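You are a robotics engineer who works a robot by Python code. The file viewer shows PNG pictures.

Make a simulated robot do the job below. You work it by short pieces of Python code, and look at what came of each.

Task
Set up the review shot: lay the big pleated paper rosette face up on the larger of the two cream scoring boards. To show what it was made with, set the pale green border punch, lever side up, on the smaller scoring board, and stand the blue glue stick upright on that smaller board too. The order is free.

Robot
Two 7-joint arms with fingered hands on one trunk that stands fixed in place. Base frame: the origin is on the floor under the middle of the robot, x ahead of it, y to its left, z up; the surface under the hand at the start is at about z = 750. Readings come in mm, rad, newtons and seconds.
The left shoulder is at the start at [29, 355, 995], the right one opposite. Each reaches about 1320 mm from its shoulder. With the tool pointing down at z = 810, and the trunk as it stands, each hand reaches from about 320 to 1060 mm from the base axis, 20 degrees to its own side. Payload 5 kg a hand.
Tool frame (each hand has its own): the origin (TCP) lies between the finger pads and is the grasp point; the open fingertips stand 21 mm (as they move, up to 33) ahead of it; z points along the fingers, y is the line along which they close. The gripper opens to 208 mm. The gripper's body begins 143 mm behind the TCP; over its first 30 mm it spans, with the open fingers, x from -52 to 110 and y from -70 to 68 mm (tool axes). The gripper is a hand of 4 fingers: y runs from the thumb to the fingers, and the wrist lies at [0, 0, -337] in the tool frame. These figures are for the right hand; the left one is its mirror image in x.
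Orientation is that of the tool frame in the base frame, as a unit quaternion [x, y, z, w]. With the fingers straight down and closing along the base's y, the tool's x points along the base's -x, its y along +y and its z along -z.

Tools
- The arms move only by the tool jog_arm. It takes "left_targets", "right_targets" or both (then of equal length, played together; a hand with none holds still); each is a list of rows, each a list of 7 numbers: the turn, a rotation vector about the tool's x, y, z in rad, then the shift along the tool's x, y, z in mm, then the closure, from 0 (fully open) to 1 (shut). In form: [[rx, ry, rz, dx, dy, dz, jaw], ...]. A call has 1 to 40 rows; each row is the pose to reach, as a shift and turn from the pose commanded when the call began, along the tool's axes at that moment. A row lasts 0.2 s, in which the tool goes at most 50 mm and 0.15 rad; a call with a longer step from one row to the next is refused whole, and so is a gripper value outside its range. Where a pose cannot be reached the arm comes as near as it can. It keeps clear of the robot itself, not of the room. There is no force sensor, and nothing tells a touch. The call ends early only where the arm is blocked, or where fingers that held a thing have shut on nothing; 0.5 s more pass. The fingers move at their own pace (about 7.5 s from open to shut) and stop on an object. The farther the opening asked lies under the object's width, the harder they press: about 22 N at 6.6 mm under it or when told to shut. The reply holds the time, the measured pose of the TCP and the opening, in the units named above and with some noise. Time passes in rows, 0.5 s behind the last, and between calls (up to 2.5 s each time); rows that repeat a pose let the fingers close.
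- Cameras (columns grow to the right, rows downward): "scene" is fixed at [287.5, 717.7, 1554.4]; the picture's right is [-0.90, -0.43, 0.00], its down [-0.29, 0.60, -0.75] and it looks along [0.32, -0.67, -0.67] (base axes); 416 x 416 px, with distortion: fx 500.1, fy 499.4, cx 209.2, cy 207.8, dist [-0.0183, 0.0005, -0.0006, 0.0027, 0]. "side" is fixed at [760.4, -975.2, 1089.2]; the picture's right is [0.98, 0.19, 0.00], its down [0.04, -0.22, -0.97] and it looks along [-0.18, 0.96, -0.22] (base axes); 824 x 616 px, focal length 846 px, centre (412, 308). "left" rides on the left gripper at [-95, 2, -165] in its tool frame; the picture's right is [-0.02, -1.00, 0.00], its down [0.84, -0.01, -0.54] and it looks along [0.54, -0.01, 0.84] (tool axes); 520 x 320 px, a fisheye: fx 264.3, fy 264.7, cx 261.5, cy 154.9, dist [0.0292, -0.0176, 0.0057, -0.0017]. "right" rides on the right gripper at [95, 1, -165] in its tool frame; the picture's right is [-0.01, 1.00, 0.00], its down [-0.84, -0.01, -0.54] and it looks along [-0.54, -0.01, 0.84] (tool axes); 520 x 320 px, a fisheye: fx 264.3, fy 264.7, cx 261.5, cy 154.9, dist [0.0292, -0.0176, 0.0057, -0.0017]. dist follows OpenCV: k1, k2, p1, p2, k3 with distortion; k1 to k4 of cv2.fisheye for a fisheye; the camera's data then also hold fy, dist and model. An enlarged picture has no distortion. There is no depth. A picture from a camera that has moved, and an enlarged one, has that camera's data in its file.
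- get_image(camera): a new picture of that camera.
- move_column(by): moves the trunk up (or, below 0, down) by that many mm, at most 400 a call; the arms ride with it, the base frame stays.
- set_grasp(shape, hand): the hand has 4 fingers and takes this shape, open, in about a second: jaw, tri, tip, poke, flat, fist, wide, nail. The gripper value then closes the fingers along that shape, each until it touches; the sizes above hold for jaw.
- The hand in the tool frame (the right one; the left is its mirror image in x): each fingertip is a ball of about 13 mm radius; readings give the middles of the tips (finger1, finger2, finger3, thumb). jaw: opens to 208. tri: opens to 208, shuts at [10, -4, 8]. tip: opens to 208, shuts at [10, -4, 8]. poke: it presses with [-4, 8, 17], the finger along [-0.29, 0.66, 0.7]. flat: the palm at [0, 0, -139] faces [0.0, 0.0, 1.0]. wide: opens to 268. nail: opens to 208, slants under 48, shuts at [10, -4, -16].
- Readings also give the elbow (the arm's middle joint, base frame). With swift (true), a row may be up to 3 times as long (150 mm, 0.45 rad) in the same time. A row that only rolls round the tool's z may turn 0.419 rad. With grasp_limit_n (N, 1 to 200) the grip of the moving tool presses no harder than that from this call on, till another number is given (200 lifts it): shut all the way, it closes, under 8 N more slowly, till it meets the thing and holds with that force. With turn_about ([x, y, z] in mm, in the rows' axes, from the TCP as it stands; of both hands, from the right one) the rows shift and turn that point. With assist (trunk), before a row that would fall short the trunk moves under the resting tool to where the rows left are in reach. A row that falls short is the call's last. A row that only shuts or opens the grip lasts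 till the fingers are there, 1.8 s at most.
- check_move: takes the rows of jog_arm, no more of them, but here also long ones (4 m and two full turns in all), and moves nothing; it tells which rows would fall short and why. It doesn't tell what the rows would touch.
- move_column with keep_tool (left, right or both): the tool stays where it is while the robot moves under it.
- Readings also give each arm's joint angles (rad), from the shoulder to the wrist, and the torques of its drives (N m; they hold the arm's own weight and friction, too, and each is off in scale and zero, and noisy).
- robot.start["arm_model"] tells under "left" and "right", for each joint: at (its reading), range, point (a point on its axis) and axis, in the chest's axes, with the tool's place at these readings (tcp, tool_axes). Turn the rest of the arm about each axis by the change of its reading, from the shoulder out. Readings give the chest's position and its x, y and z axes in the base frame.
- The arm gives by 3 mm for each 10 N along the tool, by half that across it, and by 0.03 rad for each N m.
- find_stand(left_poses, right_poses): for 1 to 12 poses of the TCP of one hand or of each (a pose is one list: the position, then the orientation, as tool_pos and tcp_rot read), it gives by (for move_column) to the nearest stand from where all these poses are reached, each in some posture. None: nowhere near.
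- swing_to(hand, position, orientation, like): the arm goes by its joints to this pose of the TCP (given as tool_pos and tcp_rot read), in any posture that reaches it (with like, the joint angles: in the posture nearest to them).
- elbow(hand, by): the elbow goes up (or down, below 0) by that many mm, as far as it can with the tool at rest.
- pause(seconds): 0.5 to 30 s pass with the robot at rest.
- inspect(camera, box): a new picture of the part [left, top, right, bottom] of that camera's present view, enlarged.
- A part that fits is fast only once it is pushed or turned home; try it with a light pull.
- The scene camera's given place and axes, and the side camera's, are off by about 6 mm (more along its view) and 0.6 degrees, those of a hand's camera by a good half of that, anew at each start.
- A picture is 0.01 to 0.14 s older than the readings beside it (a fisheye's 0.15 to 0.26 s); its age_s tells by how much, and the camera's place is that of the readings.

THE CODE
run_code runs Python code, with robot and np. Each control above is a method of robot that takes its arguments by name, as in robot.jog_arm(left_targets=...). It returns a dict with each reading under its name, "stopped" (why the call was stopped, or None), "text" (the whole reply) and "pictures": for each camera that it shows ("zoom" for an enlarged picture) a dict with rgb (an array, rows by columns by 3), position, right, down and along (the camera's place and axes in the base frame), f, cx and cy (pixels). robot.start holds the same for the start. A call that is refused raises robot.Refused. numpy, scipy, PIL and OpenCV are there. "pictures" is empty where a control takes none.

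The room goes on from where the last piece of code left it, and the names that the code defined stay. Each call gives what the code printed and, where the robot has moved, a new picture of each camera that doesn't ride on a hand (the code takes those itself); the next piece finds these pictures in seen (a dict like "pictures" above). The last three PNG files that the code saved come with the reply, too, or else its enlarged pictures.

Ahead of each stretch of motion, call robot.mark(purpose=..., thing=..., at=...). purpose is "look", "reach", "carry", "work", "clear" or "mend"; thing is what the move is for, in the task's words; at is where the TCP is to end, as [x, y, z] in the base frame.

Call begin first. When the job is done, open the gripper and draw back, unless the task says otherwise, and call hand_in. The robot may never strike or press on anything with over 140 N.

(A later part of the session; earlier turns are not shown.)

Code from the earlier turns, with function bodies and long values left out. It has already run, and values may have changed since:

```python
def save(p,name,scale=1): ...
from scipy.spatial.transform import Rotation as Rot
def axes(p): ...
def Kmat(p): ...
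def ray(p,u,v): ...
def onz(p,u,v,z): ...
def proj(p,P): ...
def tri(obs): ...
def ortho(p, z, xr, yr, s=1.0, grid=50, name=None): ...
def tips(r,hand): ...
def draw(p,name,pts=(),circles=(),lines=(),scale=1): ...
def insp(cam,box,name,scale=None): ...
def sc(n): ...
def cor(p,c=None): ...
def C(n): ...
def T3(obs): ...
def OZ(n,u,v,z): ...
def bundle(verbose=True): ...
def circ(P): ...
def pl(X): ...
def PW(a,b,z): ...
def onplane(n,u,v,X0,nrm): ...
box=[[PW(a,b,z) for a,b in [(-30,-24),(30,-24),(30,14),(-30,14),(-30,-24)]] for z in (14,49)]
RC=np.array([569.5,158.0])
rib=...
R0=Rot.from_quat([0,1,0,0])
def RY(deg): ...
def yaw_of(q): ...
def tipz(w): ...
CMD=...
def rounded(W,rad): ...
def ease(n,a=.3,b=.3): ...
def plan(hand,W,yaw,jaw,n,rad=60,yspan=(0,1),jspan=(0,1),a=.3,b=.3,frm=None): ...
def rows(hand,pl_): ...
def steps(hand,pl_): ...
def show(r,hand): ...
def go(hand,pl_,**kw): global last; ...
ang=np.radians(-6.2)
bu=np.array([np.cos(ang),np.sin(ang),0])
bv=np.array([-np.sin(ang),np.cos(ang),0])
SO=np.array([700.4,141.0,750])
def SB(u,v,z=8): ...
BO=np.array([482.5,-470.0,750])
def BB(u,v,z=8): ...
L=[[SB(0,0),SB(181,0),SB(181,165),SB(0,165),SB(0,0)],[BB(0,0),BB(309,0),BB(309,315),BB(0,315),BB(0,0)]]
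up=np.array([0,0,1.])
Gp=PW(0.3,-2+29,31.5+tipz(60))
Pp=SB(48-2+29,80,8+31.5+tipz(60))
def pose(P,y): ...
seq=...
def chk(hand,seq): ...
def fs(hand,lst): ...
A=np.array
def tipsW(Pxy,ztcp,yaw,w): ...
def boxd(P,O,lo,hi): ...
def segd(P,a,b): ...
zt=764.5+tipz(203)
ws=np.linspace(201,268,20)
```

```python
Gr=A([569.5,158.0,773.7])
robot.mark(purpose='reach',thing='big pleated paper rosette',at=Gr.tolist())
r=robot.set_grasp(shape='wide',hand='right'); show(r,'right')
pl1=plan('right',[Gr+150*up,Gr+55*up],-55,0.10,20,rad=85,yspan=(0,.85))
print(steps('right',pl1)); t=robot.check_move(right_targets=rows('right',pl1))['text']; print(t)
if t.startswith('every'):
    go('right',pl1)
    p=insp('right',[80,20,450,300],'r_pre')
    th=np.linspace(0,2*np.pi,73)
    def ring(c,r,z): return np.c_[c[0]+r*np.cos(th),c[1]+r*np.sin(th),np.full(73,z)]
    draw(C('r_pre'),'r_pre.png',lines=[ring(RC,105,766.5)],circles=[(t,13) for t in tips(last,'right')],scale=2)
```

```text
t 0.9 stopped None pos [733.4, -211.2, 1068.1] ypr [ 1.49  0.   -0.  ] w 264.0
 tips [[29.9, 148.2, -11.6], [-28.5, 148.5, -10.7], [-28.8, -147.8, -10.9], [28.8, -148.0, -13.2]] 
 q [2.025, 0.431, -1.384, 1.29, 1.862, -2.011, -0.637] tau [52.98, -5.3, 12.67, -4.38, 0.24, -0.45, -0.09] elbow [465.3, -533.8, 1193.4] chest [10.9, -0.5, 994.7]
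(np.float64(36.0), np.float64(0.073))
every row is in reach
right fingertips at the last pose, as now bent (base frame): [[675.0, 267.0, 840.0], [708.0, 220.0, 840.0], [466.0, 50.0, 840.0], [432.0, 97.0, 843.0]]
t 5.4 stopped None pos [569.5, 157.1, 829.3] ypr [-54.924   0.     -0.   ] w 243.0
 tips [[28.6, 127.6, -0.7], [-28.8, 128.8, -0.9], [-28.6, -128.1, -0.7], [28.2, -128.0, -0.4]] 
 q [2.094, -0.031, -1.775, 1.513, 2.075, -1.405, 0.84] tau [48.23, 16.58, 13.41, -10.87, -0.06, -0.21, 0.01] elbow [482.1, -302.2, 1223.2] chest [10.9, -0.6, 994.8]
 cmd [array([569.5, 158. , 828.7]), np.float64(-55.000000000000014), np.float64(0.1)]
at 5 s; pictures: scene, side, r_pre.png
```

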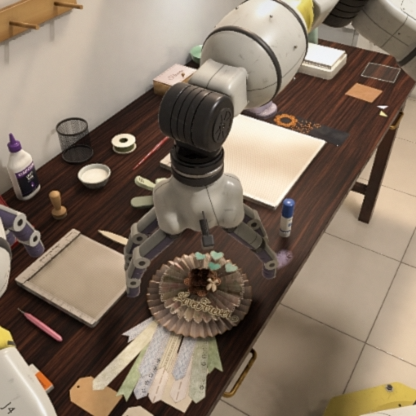

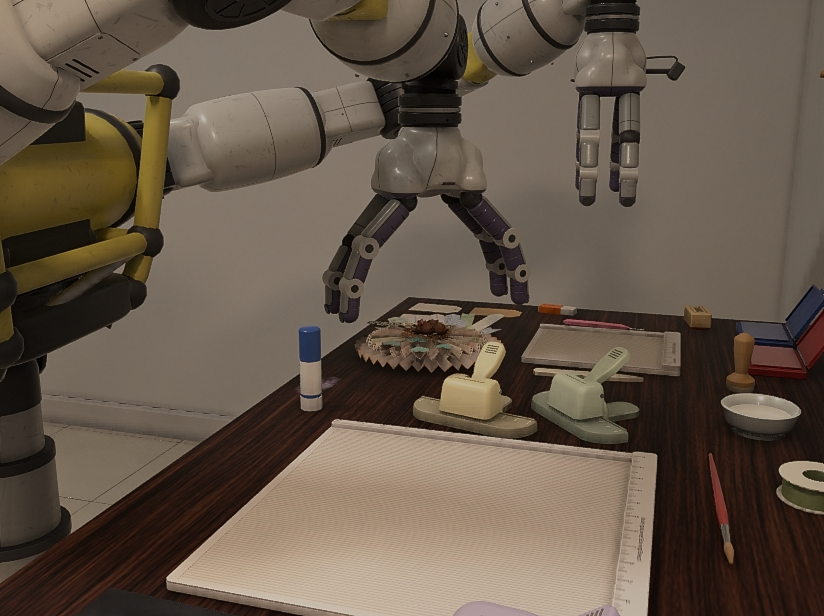

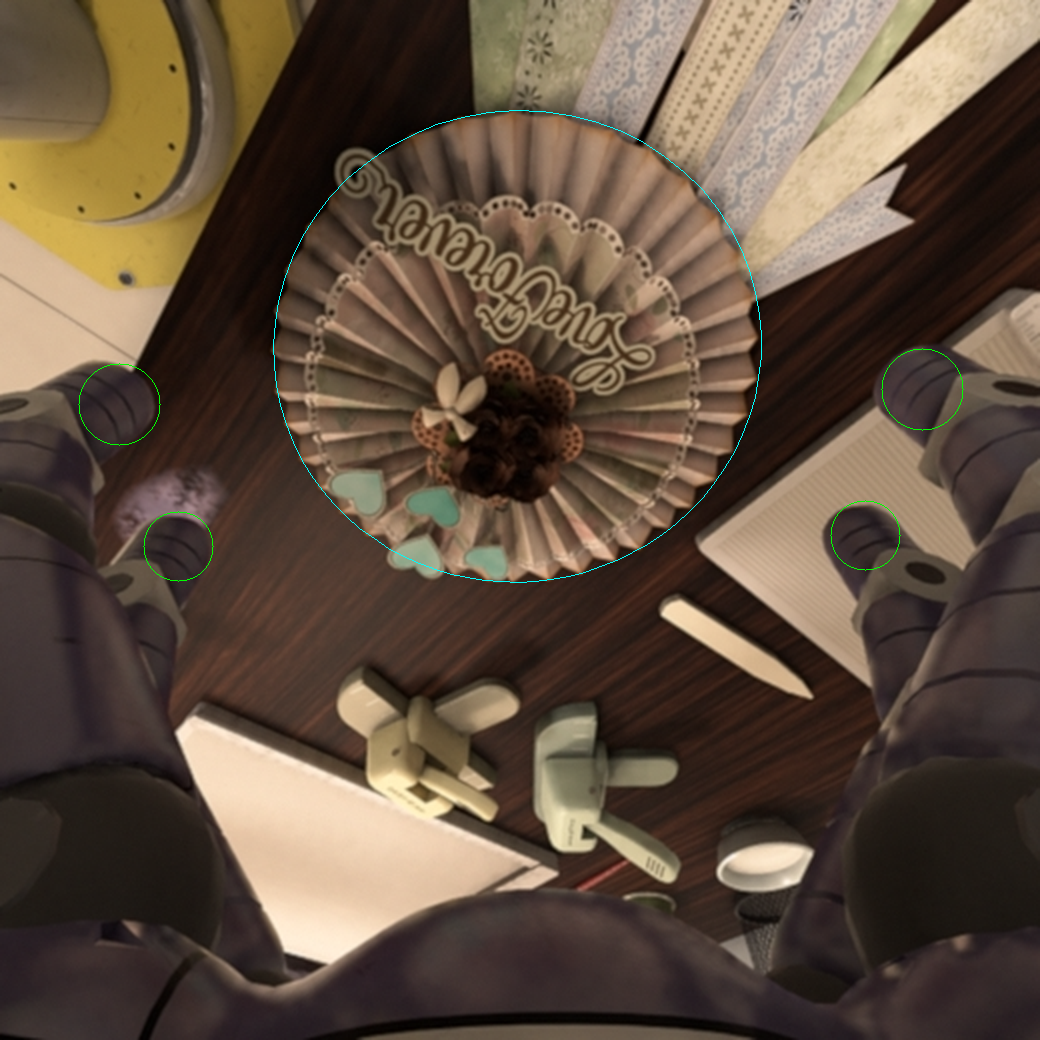

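```python
Gr=A([569.4,158.3,770.0])
robot.mark(purpose='reach',thing='big pleated paper rosette',at=Gr.tolist())
go('right',plan('right',[Gr],-55,0.135,7,a=.25,b=.6),grasp_limit_n=8)
p=insp('side',[320,280,540,400],'si_g'); draw(C('si_g'),'si_g.png',circles=[(t,13) for t in tips(last,'right')])
p=insp('right',[80,20,450,300],'r_g'); draw(C('r_g'),'r_g.png',lines=[ring(RC,105,766.5)],scale=2)
print(tips(last,'right'))
```

```text
t 7.3 stopped None pos [569.9, 158.7, 770.7] ypr [-54.924   0.     -0.   ] w 236.1
 tips [[28.9, 122.5, 2.5], [-29.1, 121.6, 2.9], [-28.8, -121.9, 2.6], [28.8, -121.7, 2.8]] 
 q [2.047, -0.044, -1.826, 1.546, 2.028, -1.335, 0.866] tau [50.7, 15.57, 14.54, -7.43, 0.28, -0.25, 0.03] elbow [493.0, -296.9, 1201.5] chest [10.9, -0.5, 994.4]
 cmd [array([569.4, 158.3, 770. ]), np.float64(-55.0), np.float64(0.135)]
[[653.546 252.747 768.2  ]
 [686.139 204.763 767.8  ]
 [486.688  65.08  768.1  ]
 [453.751 112.334 767.9  ]]
at 7 s; pictures: scene, side, si_g.png, r_g.png
```

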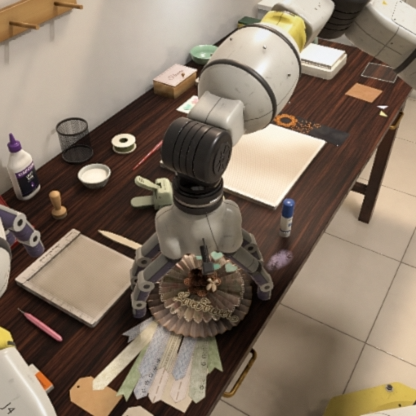

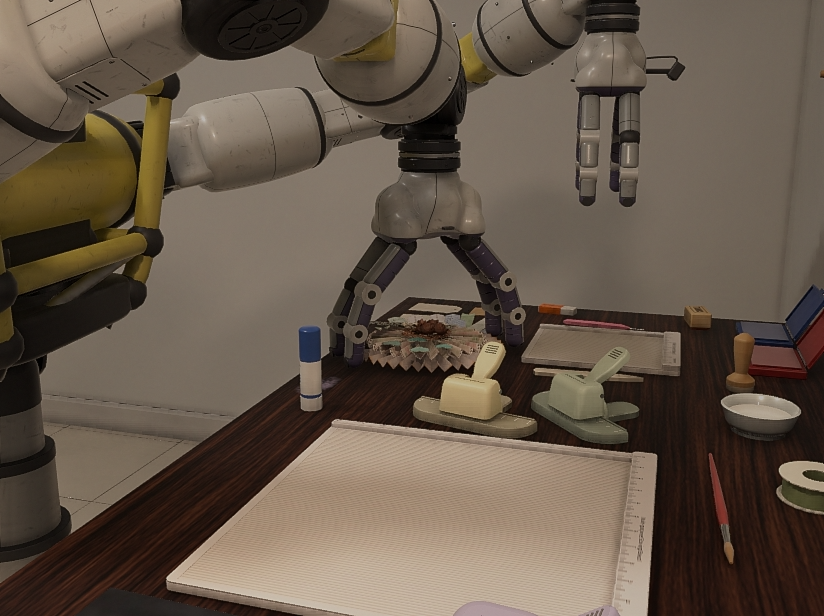

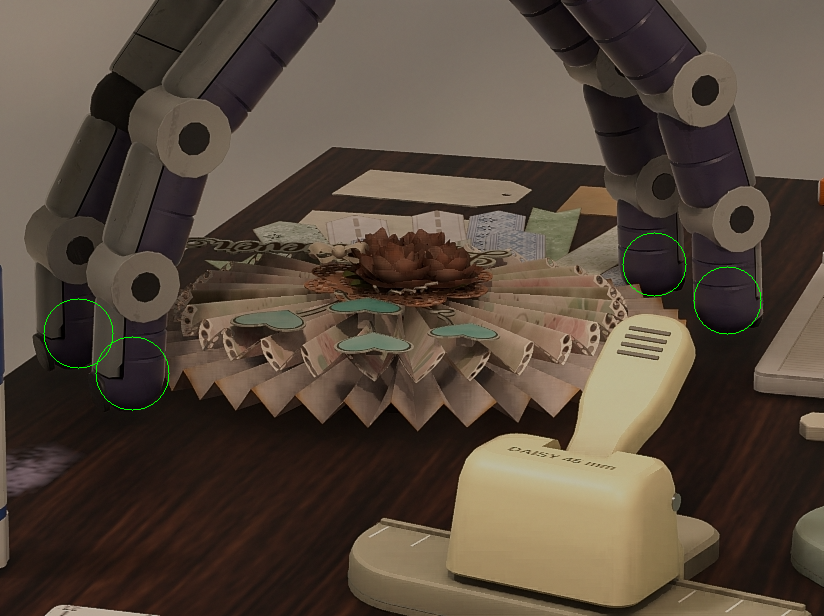

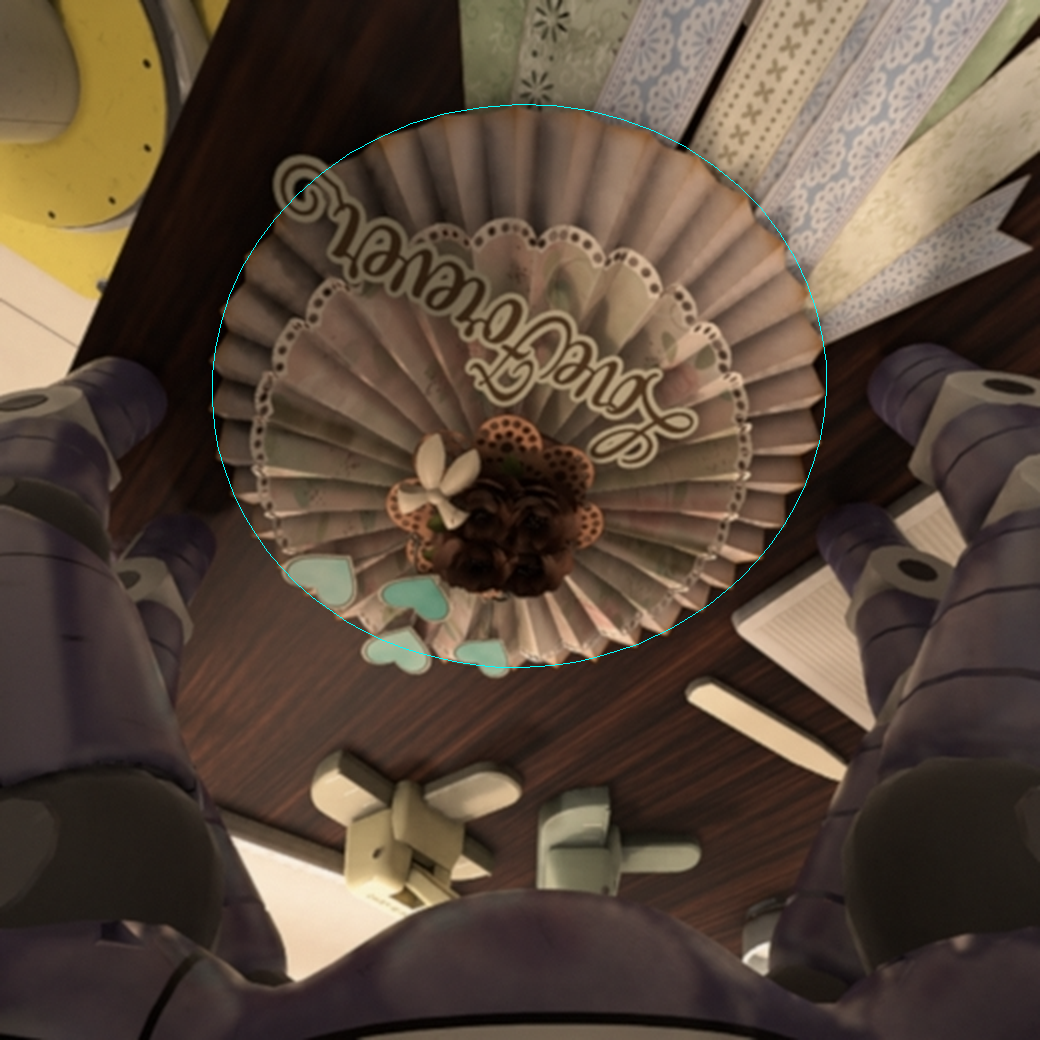

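```python
go('right',[[Gr,-55,0.235]],grasp_limit_n=8)
p=insp('side',[320,280,540,400],'si_g')
p=insp('right',[80,20,450,300],'r_g'); draw(C('r_g'),'r_g.png',lines=[ring(RC,105,766.5)],scale=2)
print(tips(last,'right'))
```

```text
t 8.8 stopped None pos [569.8, 158.6, 770.5] ypr [-54.925  -0.102  -0.053] w 203.5
 tips [[28.7, 115.9, 8.0], [-28.9, 116.3, 7.8], [-29.2, -116.1, 8.1], [28.9, -114.9, 7.6]] 
 q [2.047, -0.042, -1.826, 1.546, 2.028, -1.335, 0.866] tau [46.54, 14.38, 14.31, -9.56, 0.03, -0.2, -0.19] elbow [493.0, -296.9, 1201.5] chest [10.9, -0.5, 994.4]
 cmd [array([569.4, 158.3, 770. ]), -55, 0.235]
[[648.174 248.683 762.556]
 [681.601 201.774 762.859]
 [491.579  67.978 762.345]
 [459.172 116.217 762.743]]
at 9 s; pictures: scene, side, si_g.png, r_g.png
```

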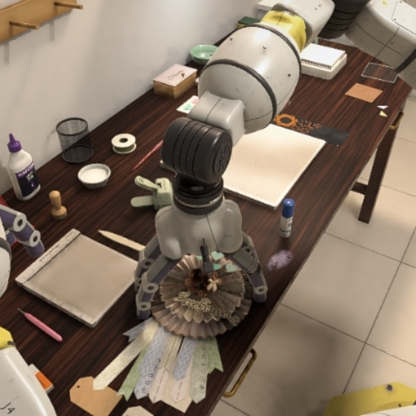

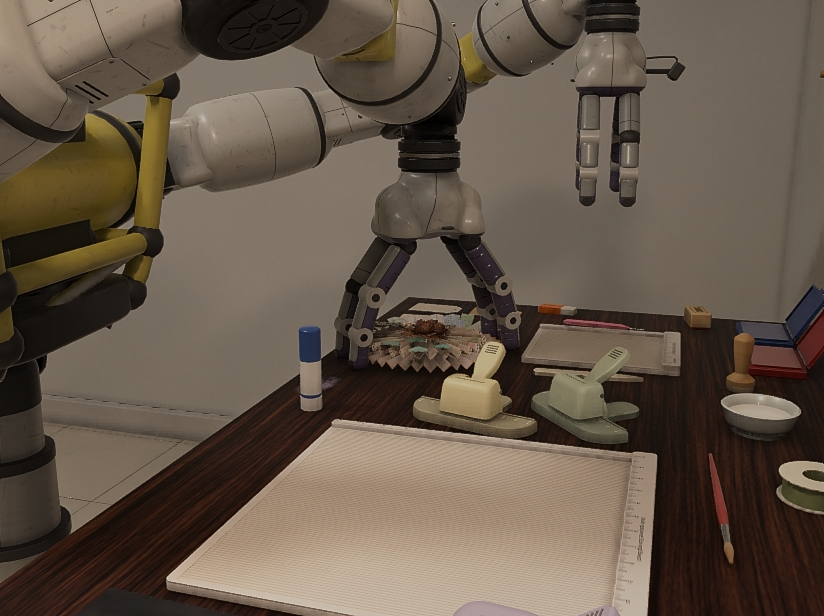

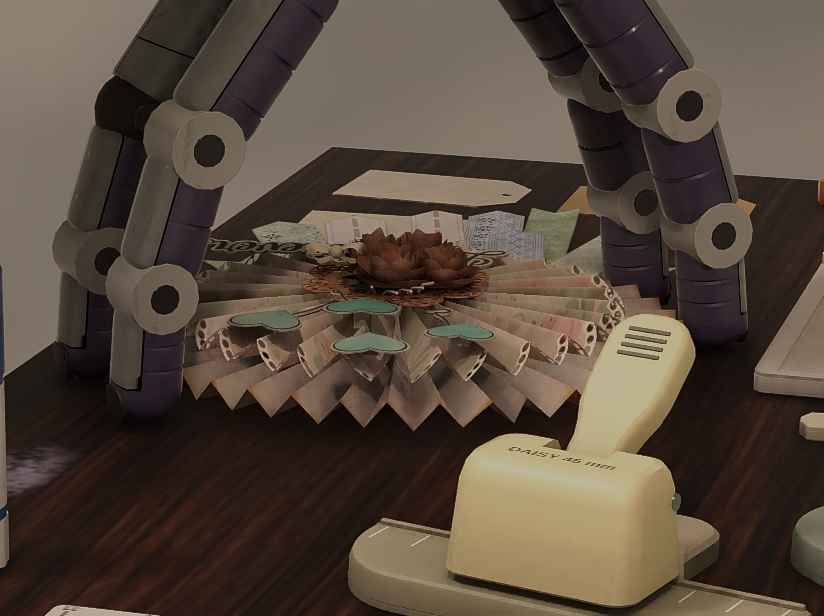

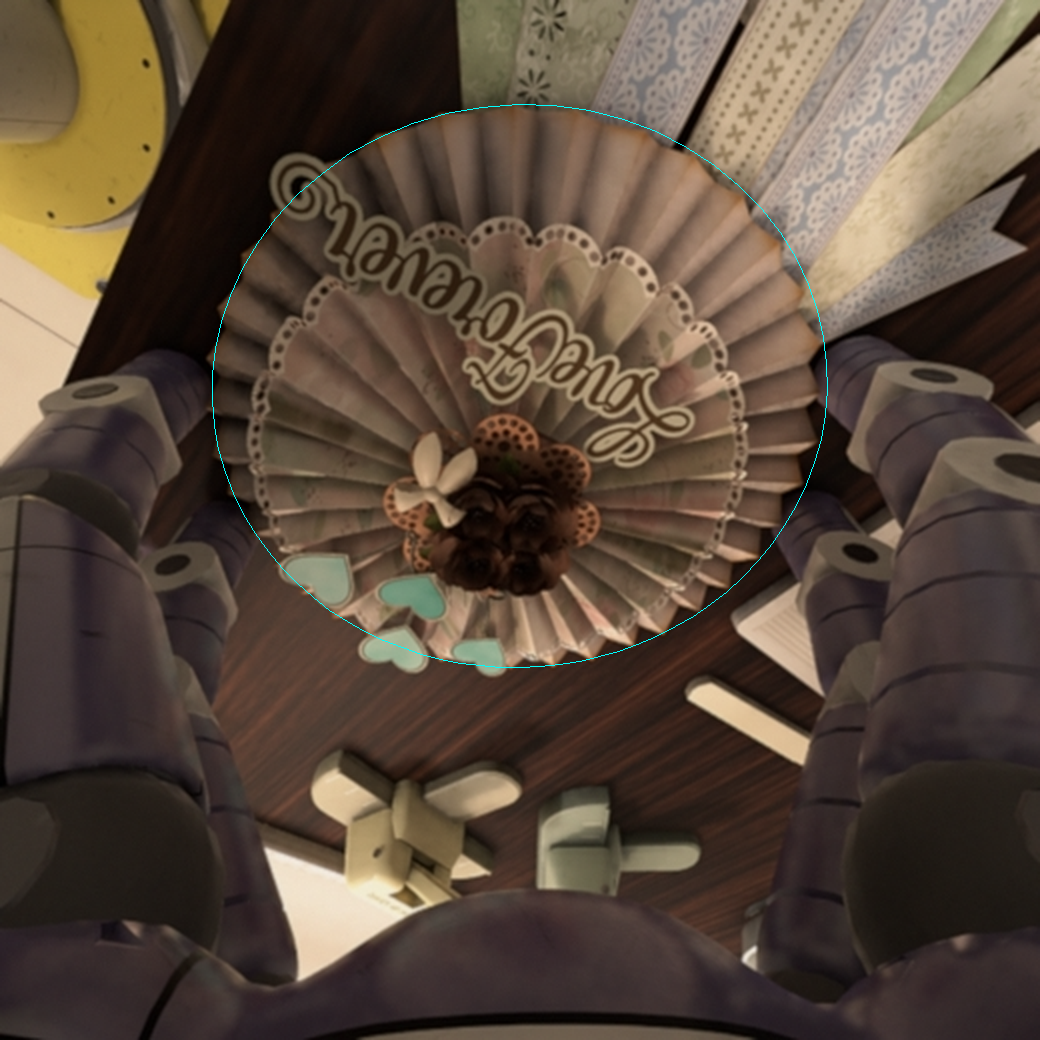

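```python
go('right',[[Gr+0.6*up,-55,0.27],[Gr+0.6*up,-55,0.30]],grasp_limit_n=8)
Pr=BB(170,192); Pr[2]=Gr[2]+0.6+8; print(Pr)
if last['right_grip_width']>194:
    robot.mark(purpose='carry',thing='big pleated paper rosette',at=Pr.tolist())
    go('right',plan('right',[Gr+70*up],-55,0.30,7,a=.6,b=.25))
p=insp('side',[320,230,560,400],'si_g')
p=insp('right',[80,20,450,300],'r_g')
```

```text
t 9.7 stopped None pos [570.0, 158.6, 771.4] ypr [-54.924   0.     -0.   ] w 201.6
 tips [[29.8, 111.2, 9.8], [-28.8, 111.1, 9.4], [-28.6, -110.6, 10.8], [29.1, -109.8, 10.2]] 
 q [2.046, -0.044, -1.824, 1.543, 2.03, -1.337, 0.864] tau [48.31, 16.08, 12.55, -8.65, 0.27, -0.52, 0.21] elbow [493.9, -297.2, 1203.0] chest [10.9, -0.5, 994.4]
 cmd [array([569.4, 158.3, 770.6]), -55, 0.3]
[ 672.242 -297.483  778.6  ]
t 11.4 stopped None pos [570.8, 160.5, 840.2] ypr [-54.925  -0.102  -0.053] w 200.9
 tips [[29.8, 111.2, 9.8], [-28.8, 111.1, 9.4], [-28.6, -110.6, 10.8], [29.1, -109.8, 10.2]] 
 q [2.101, -0.037, -1.761, 1.497, 2.082, -1.422, 0.836] tau [49.47, 16.6, 14.25, -10.34, 0.11, -0.7, 0.3] elbow [482.5, -300.6, 1227.2] chest [10.9, -0.5, 994.2]
 cmd [array([569.4, 158.3, 840. ]), np.float64(-55.0), np.float64(0.3)]
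at 11 s; pictures: scene, side, si_g.png, r_g.png
```

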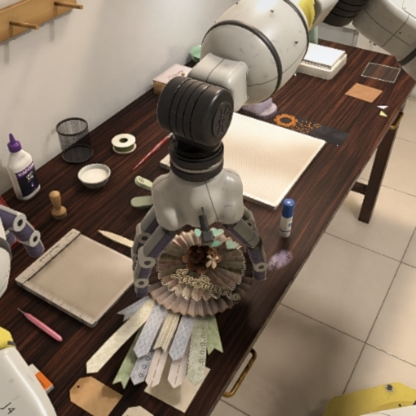

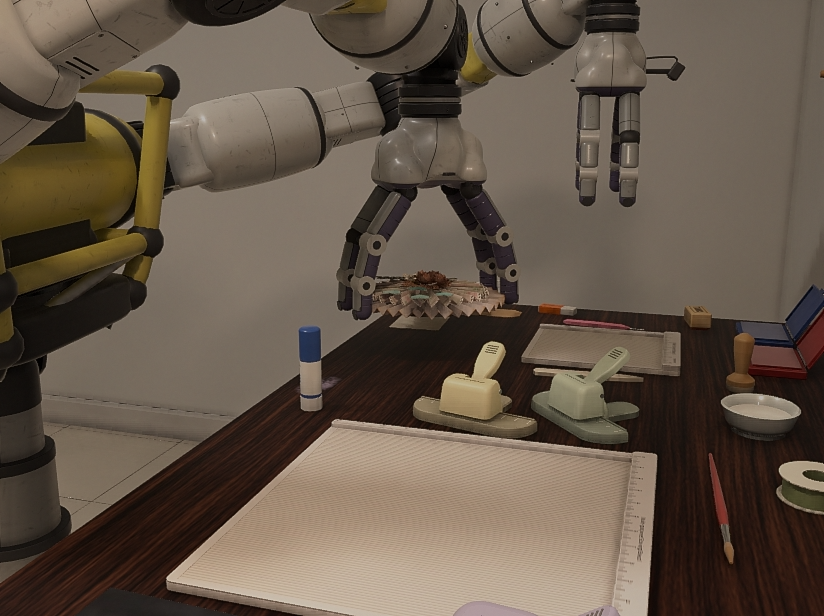

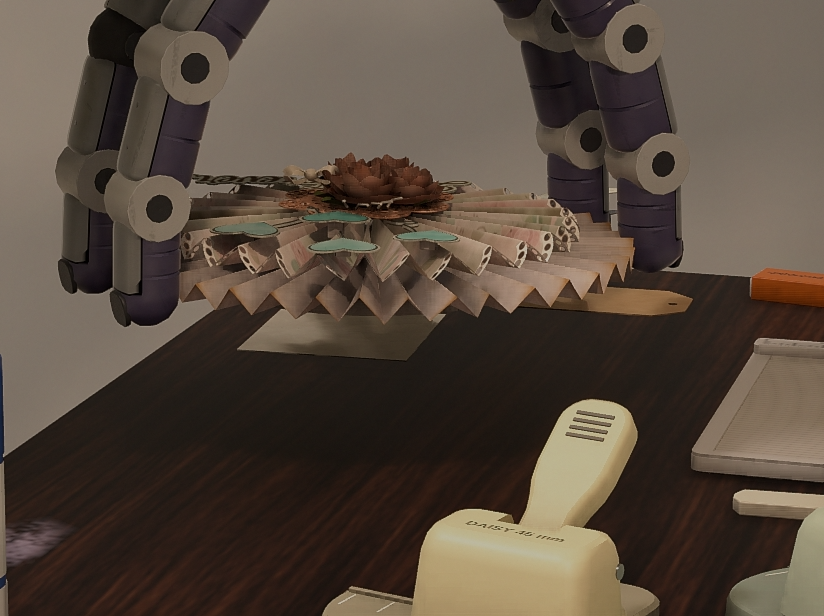

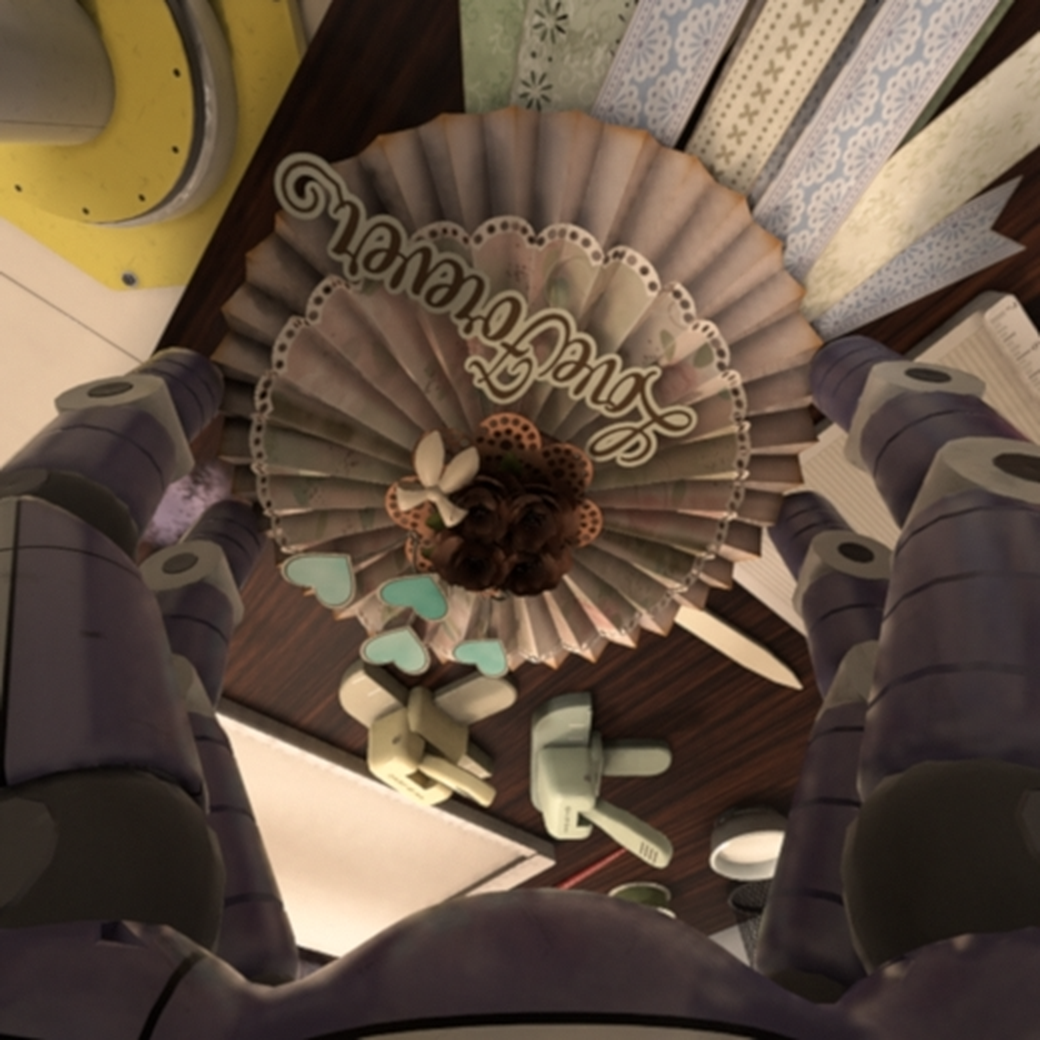

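```python
insp('scene',[70,215,280,415],'sc_lift'); insp('left',[220,120,430,260],'l_lift')
rp=[A([q[0]+1,q[1]+2,753+69]) for q in rib]
draw(C('sc_lift'),'sc_lift.png',pts=rp,scale=2); draw(C('l_lift'),'l_lift.png',pts=rp,scale=2)
```

```text
at 11 s; pictures: sc_lift.png, l_lift.png
```

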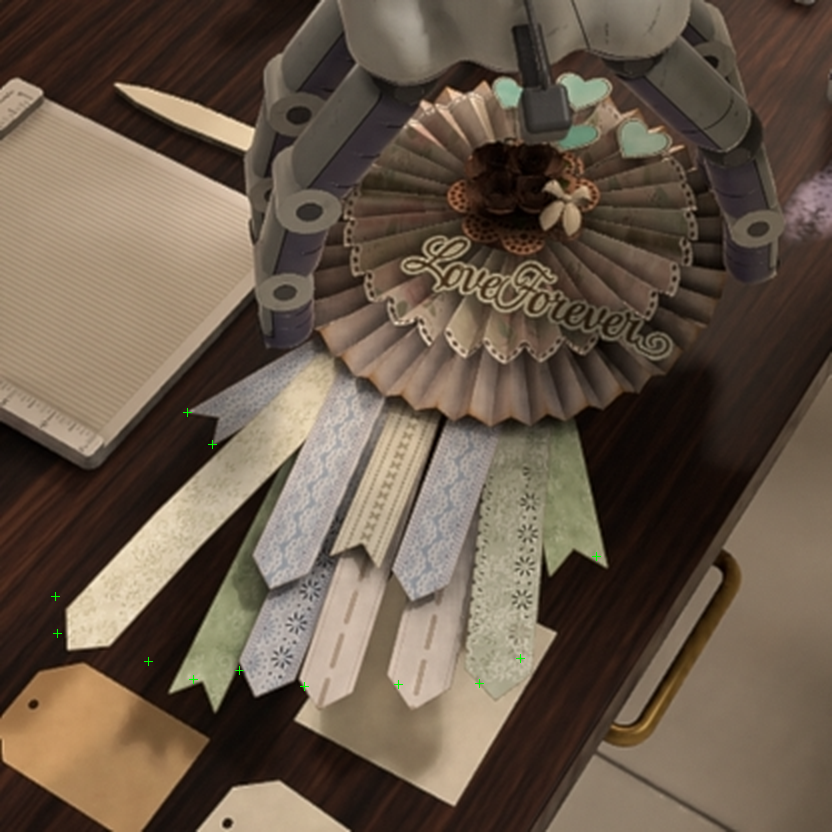

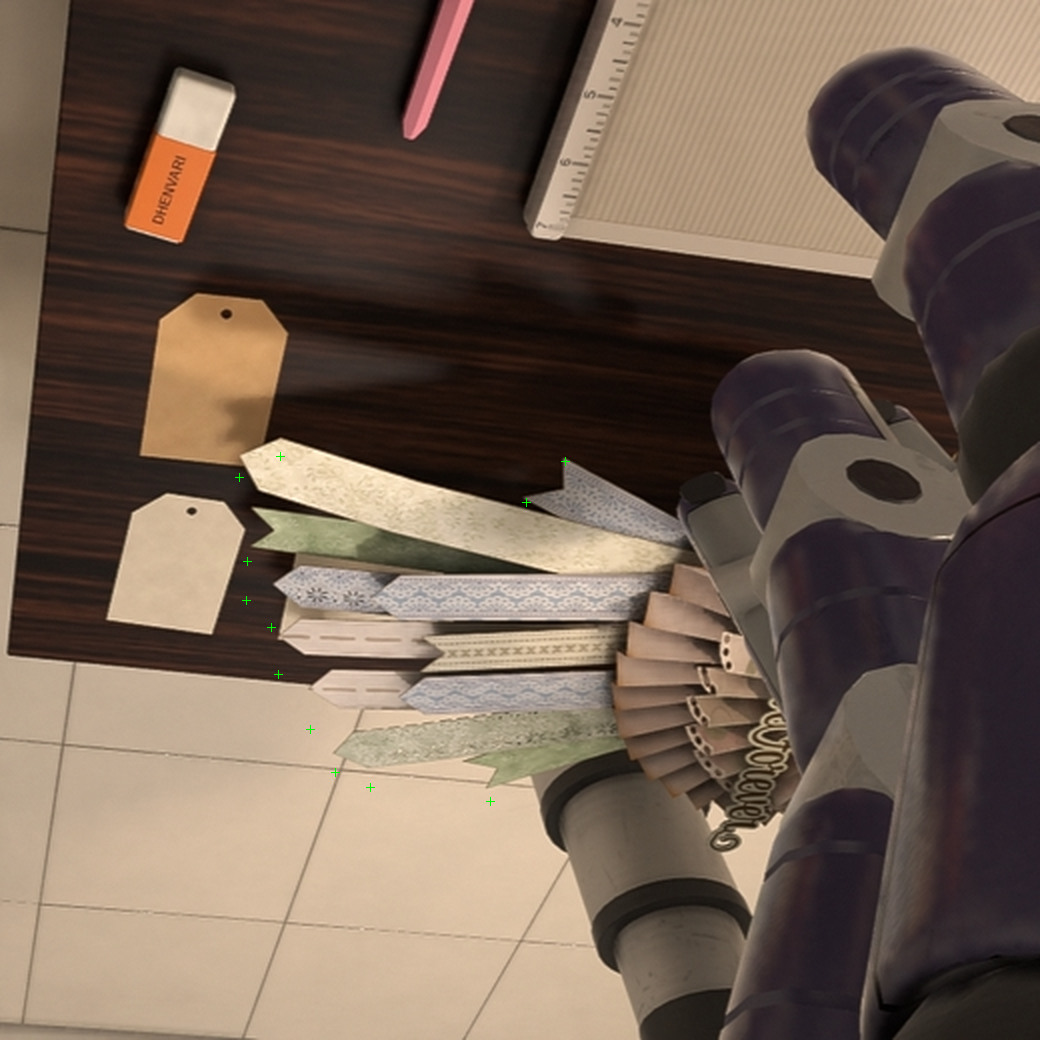

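```python
for o in [[('sc_lift',168,693),('l_lift',253,508)],[('sc_lift',256,697),('l_lift',274,584)],[('sc_lift',67,649),('l_lift',240,458)],[('sc_lift',497,700),('l_lift',333,753)]]: print(T3(o))
for rho in (135,140,145,150):
  for uc,vc in [(170,192),(174,198),(178,198)]:
    rr=(Rot.from_euler('z',rho,degrees=True).apply(np.c_[rib-RC,np.zeros(len(rib))])); c=BB(uc,vc); c[2]=779.2
    Q=np.vstack([c+RY(-55+rho).apply([[sx*29,sy*y,z] for sx in(1,-1) for sy in(1,-1)]) for y,z in [(111,10),(116,8),(119,5.5),(122,2.7),(128,-.7)]])
    print(rho,uc,vc,'overhang',round(-(rr@bu+uc).min()),round(-(rr@bv+vc).min()),'fence clr',round(boxd(Q,BO,[312,0,0],[336,325,15.5]),1))
```

```text
(array([606.892, 411.215, 790.056]), [0.1, 0.1])
(array([570.491, 399.813, 795.969]), [0.3, 0.3])
(array([647.716, 420.191, 809.048]), [0.2, 0.2])
(array([476.593, 365.037, 808.001]), [1.0, 1.0])
135 170 192 overhang 55 25 fence clr 6.0
135 174 198 overhang 51 19 fence clr 3.7
135 178 198 overhang 47 19 fence clr 2.0
140 170 192 overhang 42 29 fence clr 6.7
140 174 198 overhang 38 23 fence clr 4.2
140 178 198 overhang 34 23 fence clr 2.4
145 170 192 overhang 27 32 fence clr 5.5
145 174 198 overhang 23 26 fence clr 3.3
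145 178 198 overhang 19 26 fence clr 1.6
150 170 192 overhang 11 36 fence clr 5.0
150 174 198 overhang 7 30 fence clr 2.9
150 178 198 overhang 3 30 fence clr 1.0
at 11 s; pictures: none, as the robot has not moved
```

```python
Pr=BB(173,198); Pr[2]=779.3; print(Pr)
robot.mark(purpose='carry',thing='big pleated paper rosette',at=Pr.tolist())
pl2=plan('right',[A([Gr[0],Gr[1],945]),A([Pr[0],Pr[1],945]),Pr+50*up],92,0.30,32,rad=[92,100],yspan=(0.05,.92),a=.2,b=.25)
print(steps('right',pl2)); t=robot.check_move(right_targets=rows('right',pl2))['text']; print(t)
if t.startswith('every'):
    go('right',pl2)
    insp('right',[60,0,470,320],'r_p'); draw(C('r_p'),'r_p.png',lines=L[1:]+[ring(Pr,105,758)],scale=2)
```

```text
[ 675.872 -291.842  779.3  ]
(np.float64(24.6), np.float64(0.115))
every row is in reach
right fingertips at the last pose, as now bent (base frame): [[567.0, -324.0, 819.0], [565.0, -266.0, 819.0], [786.0, -258.0, 819.0], [788.0, -316.0, 819.0]]
t 17.6 stopped stopped in row 30 (right hand): the held thing left the tool; the commanded pose is now the measured one pos [677.2, -290.5, 839.5] ypr [91.621  0.162 -0.002] w 183.7
 tips [[28.3, 106.2, 8.2], [-29.7, 107.2, 7.7], [-28.8, -106.2, 8.6], [30.1, -106.4, 8.4]] 
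 q [1.859, 0.749, -1.543, 1.778, 1.796, -1.726, -2.121] tau [49.33, -6.08, 14.19, -2.62, -0.02, -0.25, -0.07] elbow [416.1, -675.6, 1095.1] chest [11.0, -0.6, 994.7]
 cmd [array([ 675.872, -291.842,  829.3  ]), np.float64(92.00000000000003), np.float64(0.3)]
at 18 s; pictures: scene, side, r_p.png
```

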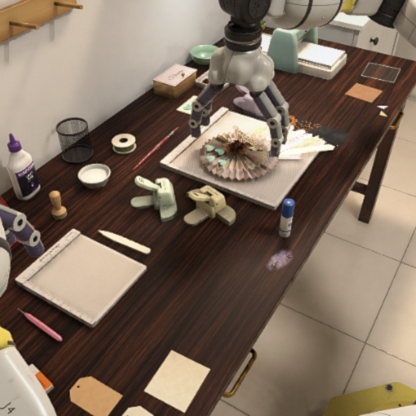

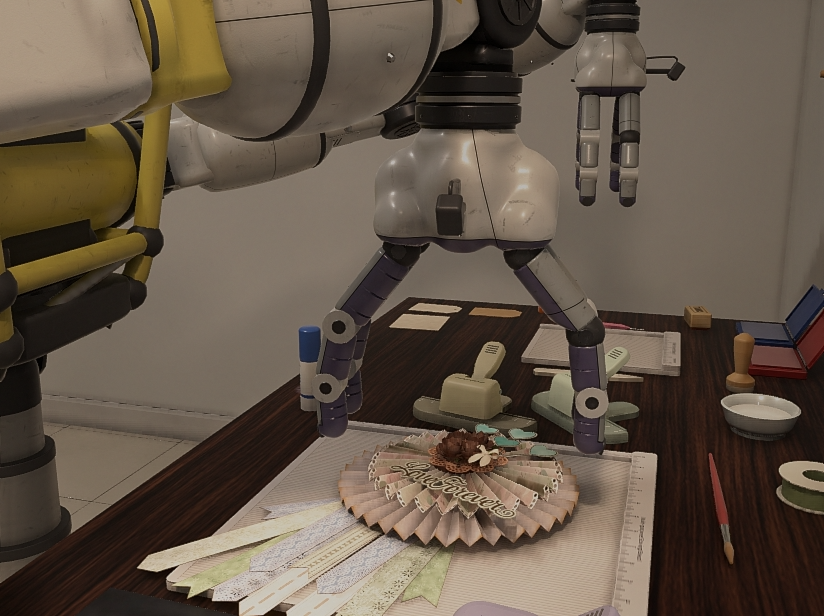

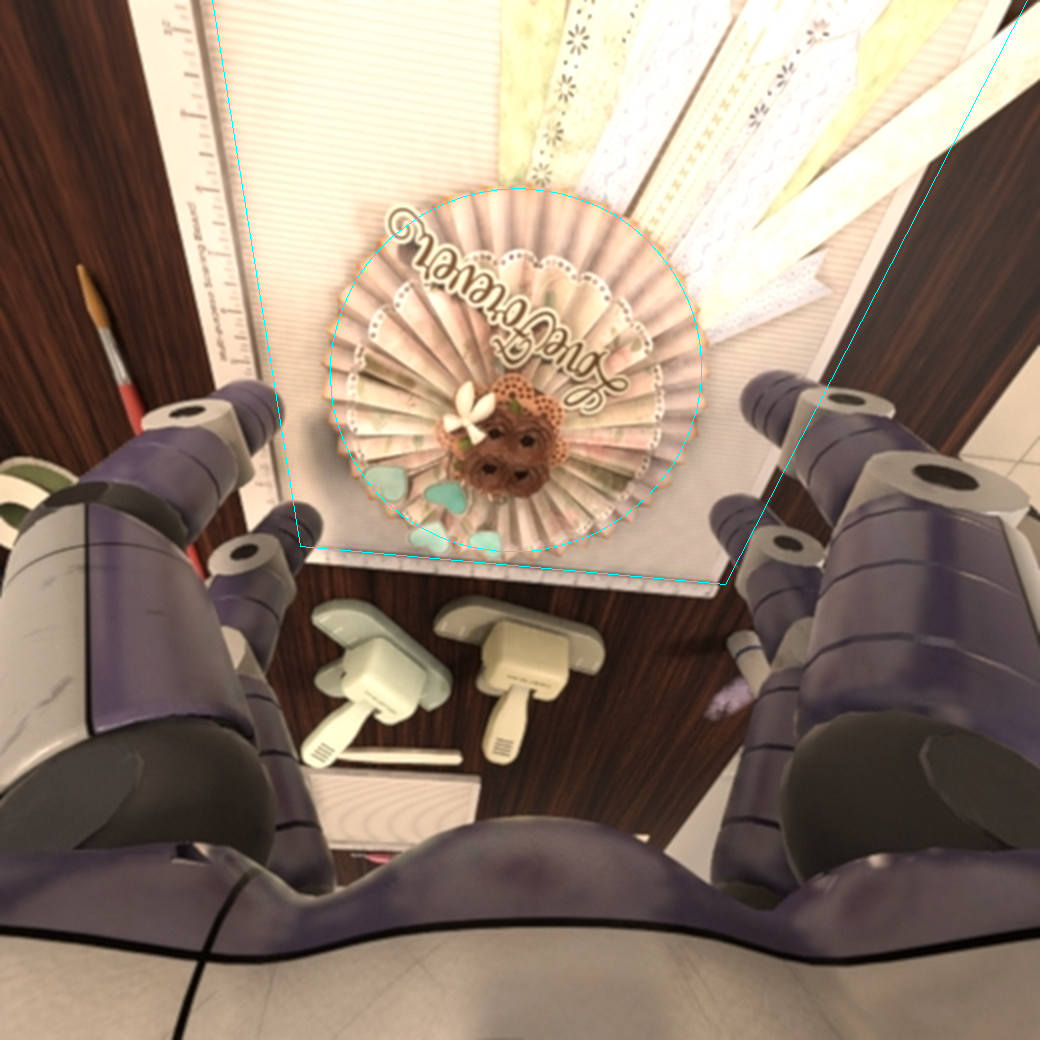

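```python
CMD['right']=[A(last['right_tool_pos'],float),yaw_of(last['right_tcp_rot'])[0],0.30]
print(last['text'])
for i in range(24,32): print(i+1,pl2[i])
insp('scene',[150,70,355,245],'sc_a'); draw(C('sc_a'),'sc_a.png',lines=L[1:],scale=2)
insp('side',[120,380,680,616],'si_a'); draw(C('si_a'),'si_a.png',lines=L[1:]+[ring(Pr,105,774.5)])
insp('right',[150,0,420,120],'r_a')
```

```text
clock: 17.6
left_tool_pos: [808.3, 449.7, 965.5]
left_tcp_rot: [-0.013, 1.0, 0.001, 0.0]
left_grip_width: 207.7
left_shape: jaw
left_fingertips: [[-29.1, 117.3, 7.8], [28.8, 117.0, 8.4], [28.9, -116.9, 7.6], [-29.3, -116.7, 8.0]]
left_joint angles: [1.843, 0.688, -1.316, 1.232, -1.525, 2.011, -0.965]
left_joint torques: [54.48, -12.21, 25.41, -8.76, -0.77, -0.7, 1.03]
left_elbow: [433.5, 651.9, 1097.2]
right_tool_pos: [677.2, -290.5, 839.5]
right_tcp_rot: [0.717, -0.697, -0.001, 0.001]
right_grip_width: 183.7
right_shape: wide
right_fingertips: [[28.3, 106.2, 8.2], [-29.7, 107.2, 7.7], [-28.8, -106.2, 8.6], [30.1, -106.4, 8.4]]
right_joint angles: [1.859, 0.749, -1.543, 1.778, 1.796, -1.726, -2.121]
right_joint torques: [49.33, -6.08, 14.19, -2.62, -0.02, -0.25, -0.07]
right_elbow: [416.1, -675.6, 1095.1]
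right joints allow a turn about the tool's z of: [5.236, -0.873]
trunk travel left (down, up): [-374.0, 247.0]
chest position: [11.0, -0.6, 994.7]
chest axes: [[0.9993, 0.0, -0.0367], [0.0, 1.0, 0.0001], [0.0367, -0.0001, 0.9993]]
stopped in row 30 (right hand): the held thing left the tool; the commanded pose is now the measured one
25 [array([ 673.033, -279.839,  902.785]), np.float64(80.31128232758624), np.float64(0.3)]
26 [array([ 674.741, -287.059,  884.259]), np.float64(84.95941810344831), np.float64(0.3)]
27 [array([ 675.532, -290.405,  867.703]), np.float64(88.427963362069), np.float64(0.3)]
28 [array([ 675.82 , -291.624,  853.916]), np.float64(90.72642241379313), np.float64(0.3)]
29 [array([ 675.872, -291.842,  843.148]), np.float64(91.85479525862073), np.float64(0.3)]
30 [array([ 675.872, -291.842,  835.455]), np.float64(92.00000000000003), np.float64(0.3)]
31 [array([ 675.872, -291.842,  830.839]), np.float64(92.00000000000003), np.float64(0.3)]
32 [array([ 675.872, -291.842,  829.3  ]), np.float64(92.00000000000003), np.float64(0.3)]
at 18 s; pictures: sc_a.png, si_a.png, r_a.png
```

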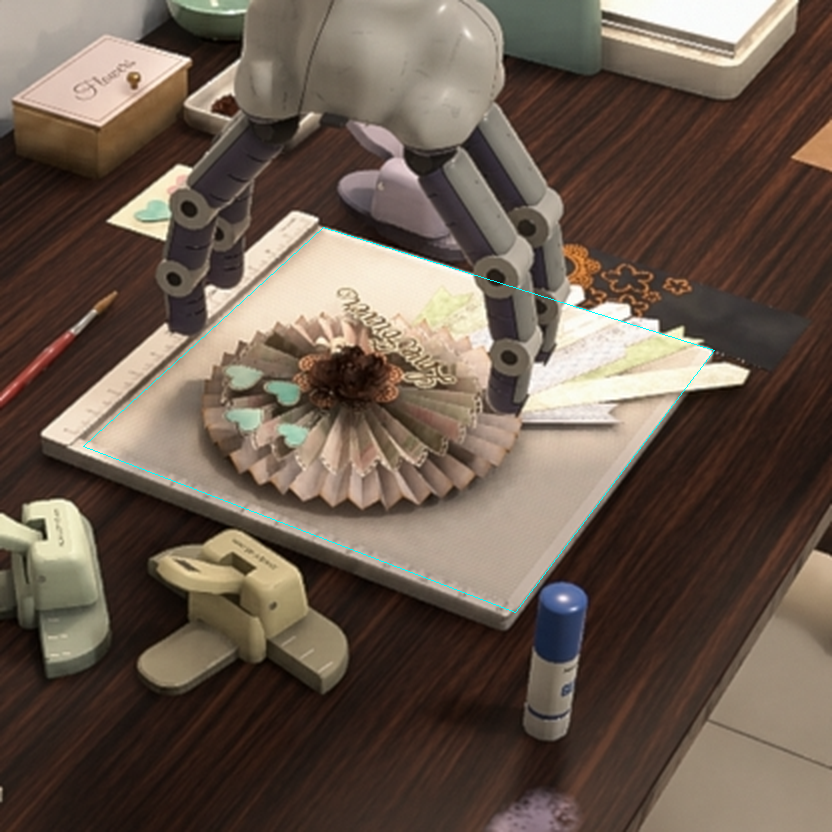

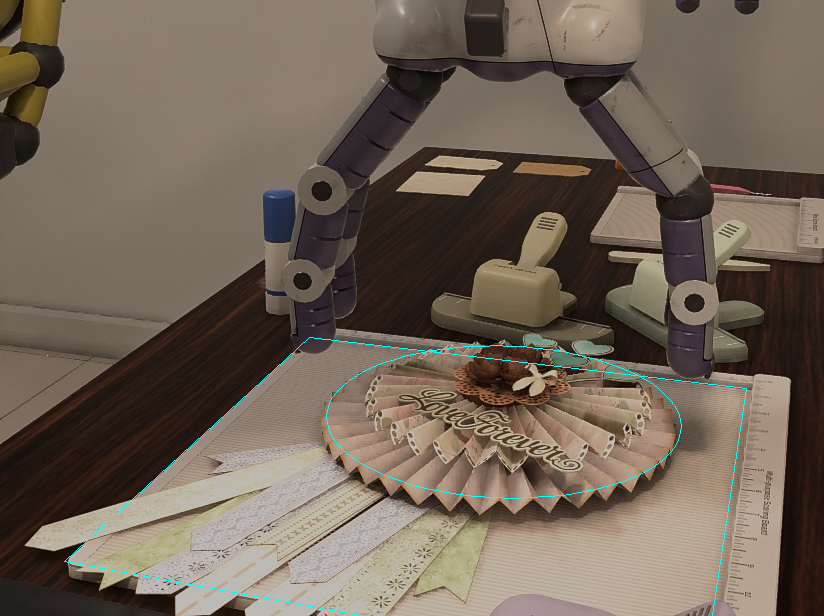

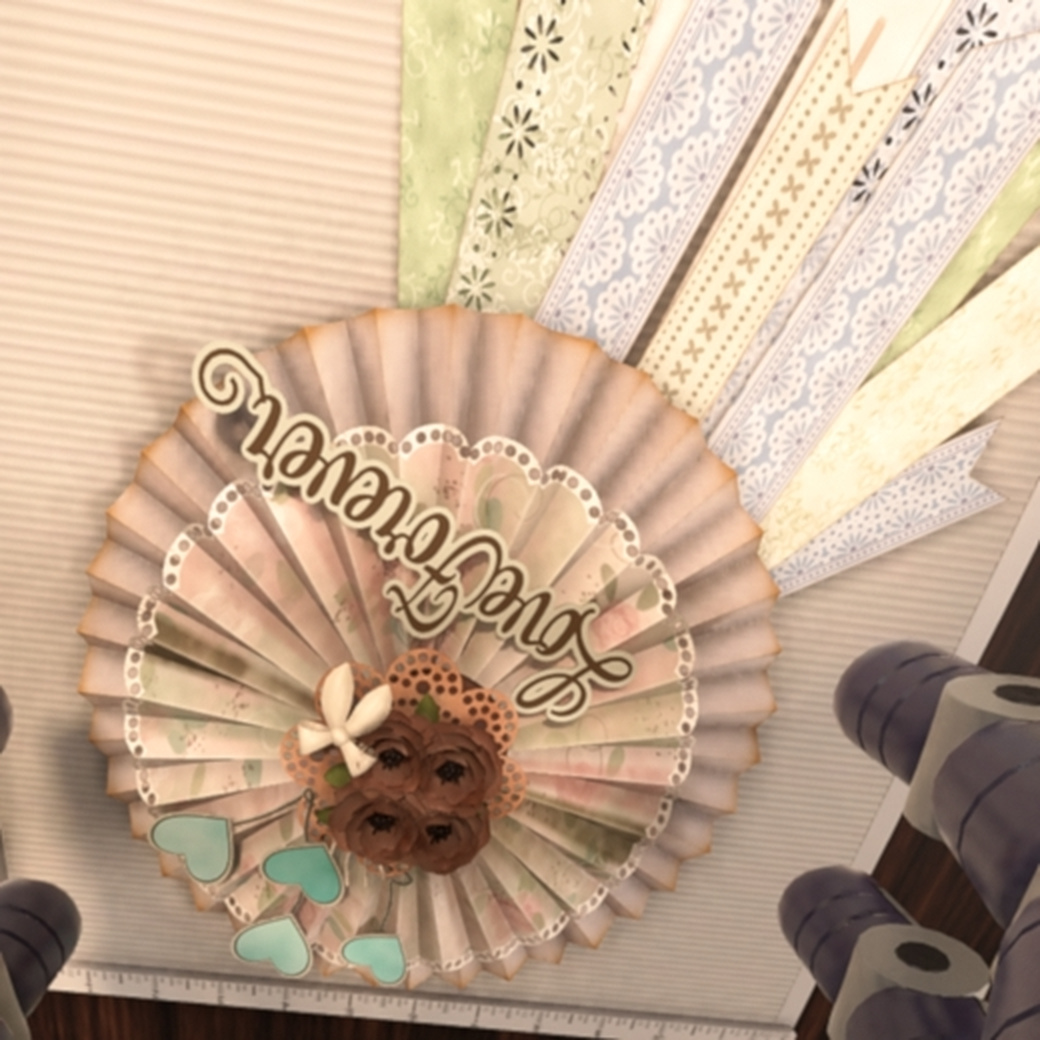

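```python
Rp=A([650.,-385,1020])
pl3=plan('right',[CMD['right'][0]+90*up,Rp],CMD['right'][1],0.0,11,rad=70)
t=robot.check_move(right_targets=rows('right',pl3))['text']; print(steps('right',pl3),t)
assert t.startswith('every')
robot.mark(purpose='clear',thing='big pleated paper rosette',at=Rp.tolist())
go('right',pl3,grasp_limit_n=200)
Gp=PW(0.3,-2+29,30.5+tipz(60))
pl4=plan('left',[Gp+140*up,Gp+68*up],34.8,0.55,22,rad=65,yspan=(0,.85),jspan=(0,.95))
t=robot.check_move(left_targets=rows('left',pl4))['text']; print(steps('left',pl4),t)
assert t.startswith('every')
robot.mark(purpose='reach',thing='pale green border punch',at=Gp.tolist())
go('left',pl4,grasp_limit_n=200)
insp('left',[130,40,400,300],'l_pp'); draw(C('l_pp'),'l_pp.png',lines=box,circles=[(t,13) for t in tips(last,'left')],scale=2)
insp('side',[470,250,710,460],'si_pp'); draw(C('si_pp'),'si_pp.png',lines=box,circles=[(t,13) for t in tips(last,'left')])
print([pl(t) for t in tips(last,'left')])
```

```text
(np.float64(27.9), np.float64(0.0)) every row is in reach
right fingertips at the last pose, as now bent (base frame): [[544.0, -417.0, 1012.0], [542.0, -359.0, 1012.0], [755.0, -353.0, 1011.0], [756.0, -412.0, 1011.0]]
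t 20.3 stopped None pos [649.8, -385.1, 1017.5] ypr [91.621  0.084  0.242] w 267.3
 tips [[28.7, 148.3, -11.2], [-29.1, 148.6, -11.8], [-28.2, -146.8, -10.9], [30.9, -146.9, -14.7]] 
 q [2.201, 0.829, -1.669, 1.656, 2.012, -1.871, -2.293] tau [44.94, -18.36, 13.26, -6.75, 0.27, -0.45, 0.41] elbow [339.4, -705.2, 1198.1] chest [8.6, -0.0, 996.8]
 cmd [array([ 650., -385., 1020.]), np.float64(91.62070929786921), np.float64(0.0)]
(np.float64(35.5), np.float64(0.039)) every row is in reach
left fingertips at the last pose, as now bent (base frame): [[758.0, 64.0, 859.0], [711.0, 31.0, 859.0], [844.0, -162.0, 859.0], [892.0, -129.0, 859.0]]
t 25.2 stopped None pos [801.1, -48.4, 866.8] ypr [34.804  0.109 -0.034] w 93.4
 tips [[-28.6, 59.1, 7.7], [29.3, 59.3, 7.9], [29.7, -59.4, 8.4], [-28.5, -60.5, 8.0]] 
 q [1.902, 0.01, -1.63, 0.998, -1.29, 1.684, 0.031] tau [58.21, -1.04, 25.23, -16.21, -0.74, -0.91, 0.94] elbow [517.2, 321.8, 1141.3] chest [8.7, -0.0, 996.3]
 cmd [array([801.016, -48.584, 866.443]), np.float64(34.800000000000004), np.float64(0.55)]
[array([ 59.5,  55.8, 109.1]), array([ 59.7,  -2.1, 109. ]), array([-59. ,  -2.6, 108.4]), array([-60.1,  55.6, 108.7])]
at 25 s; pictures: scene, side, l_pp.png, si_pp.png
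```

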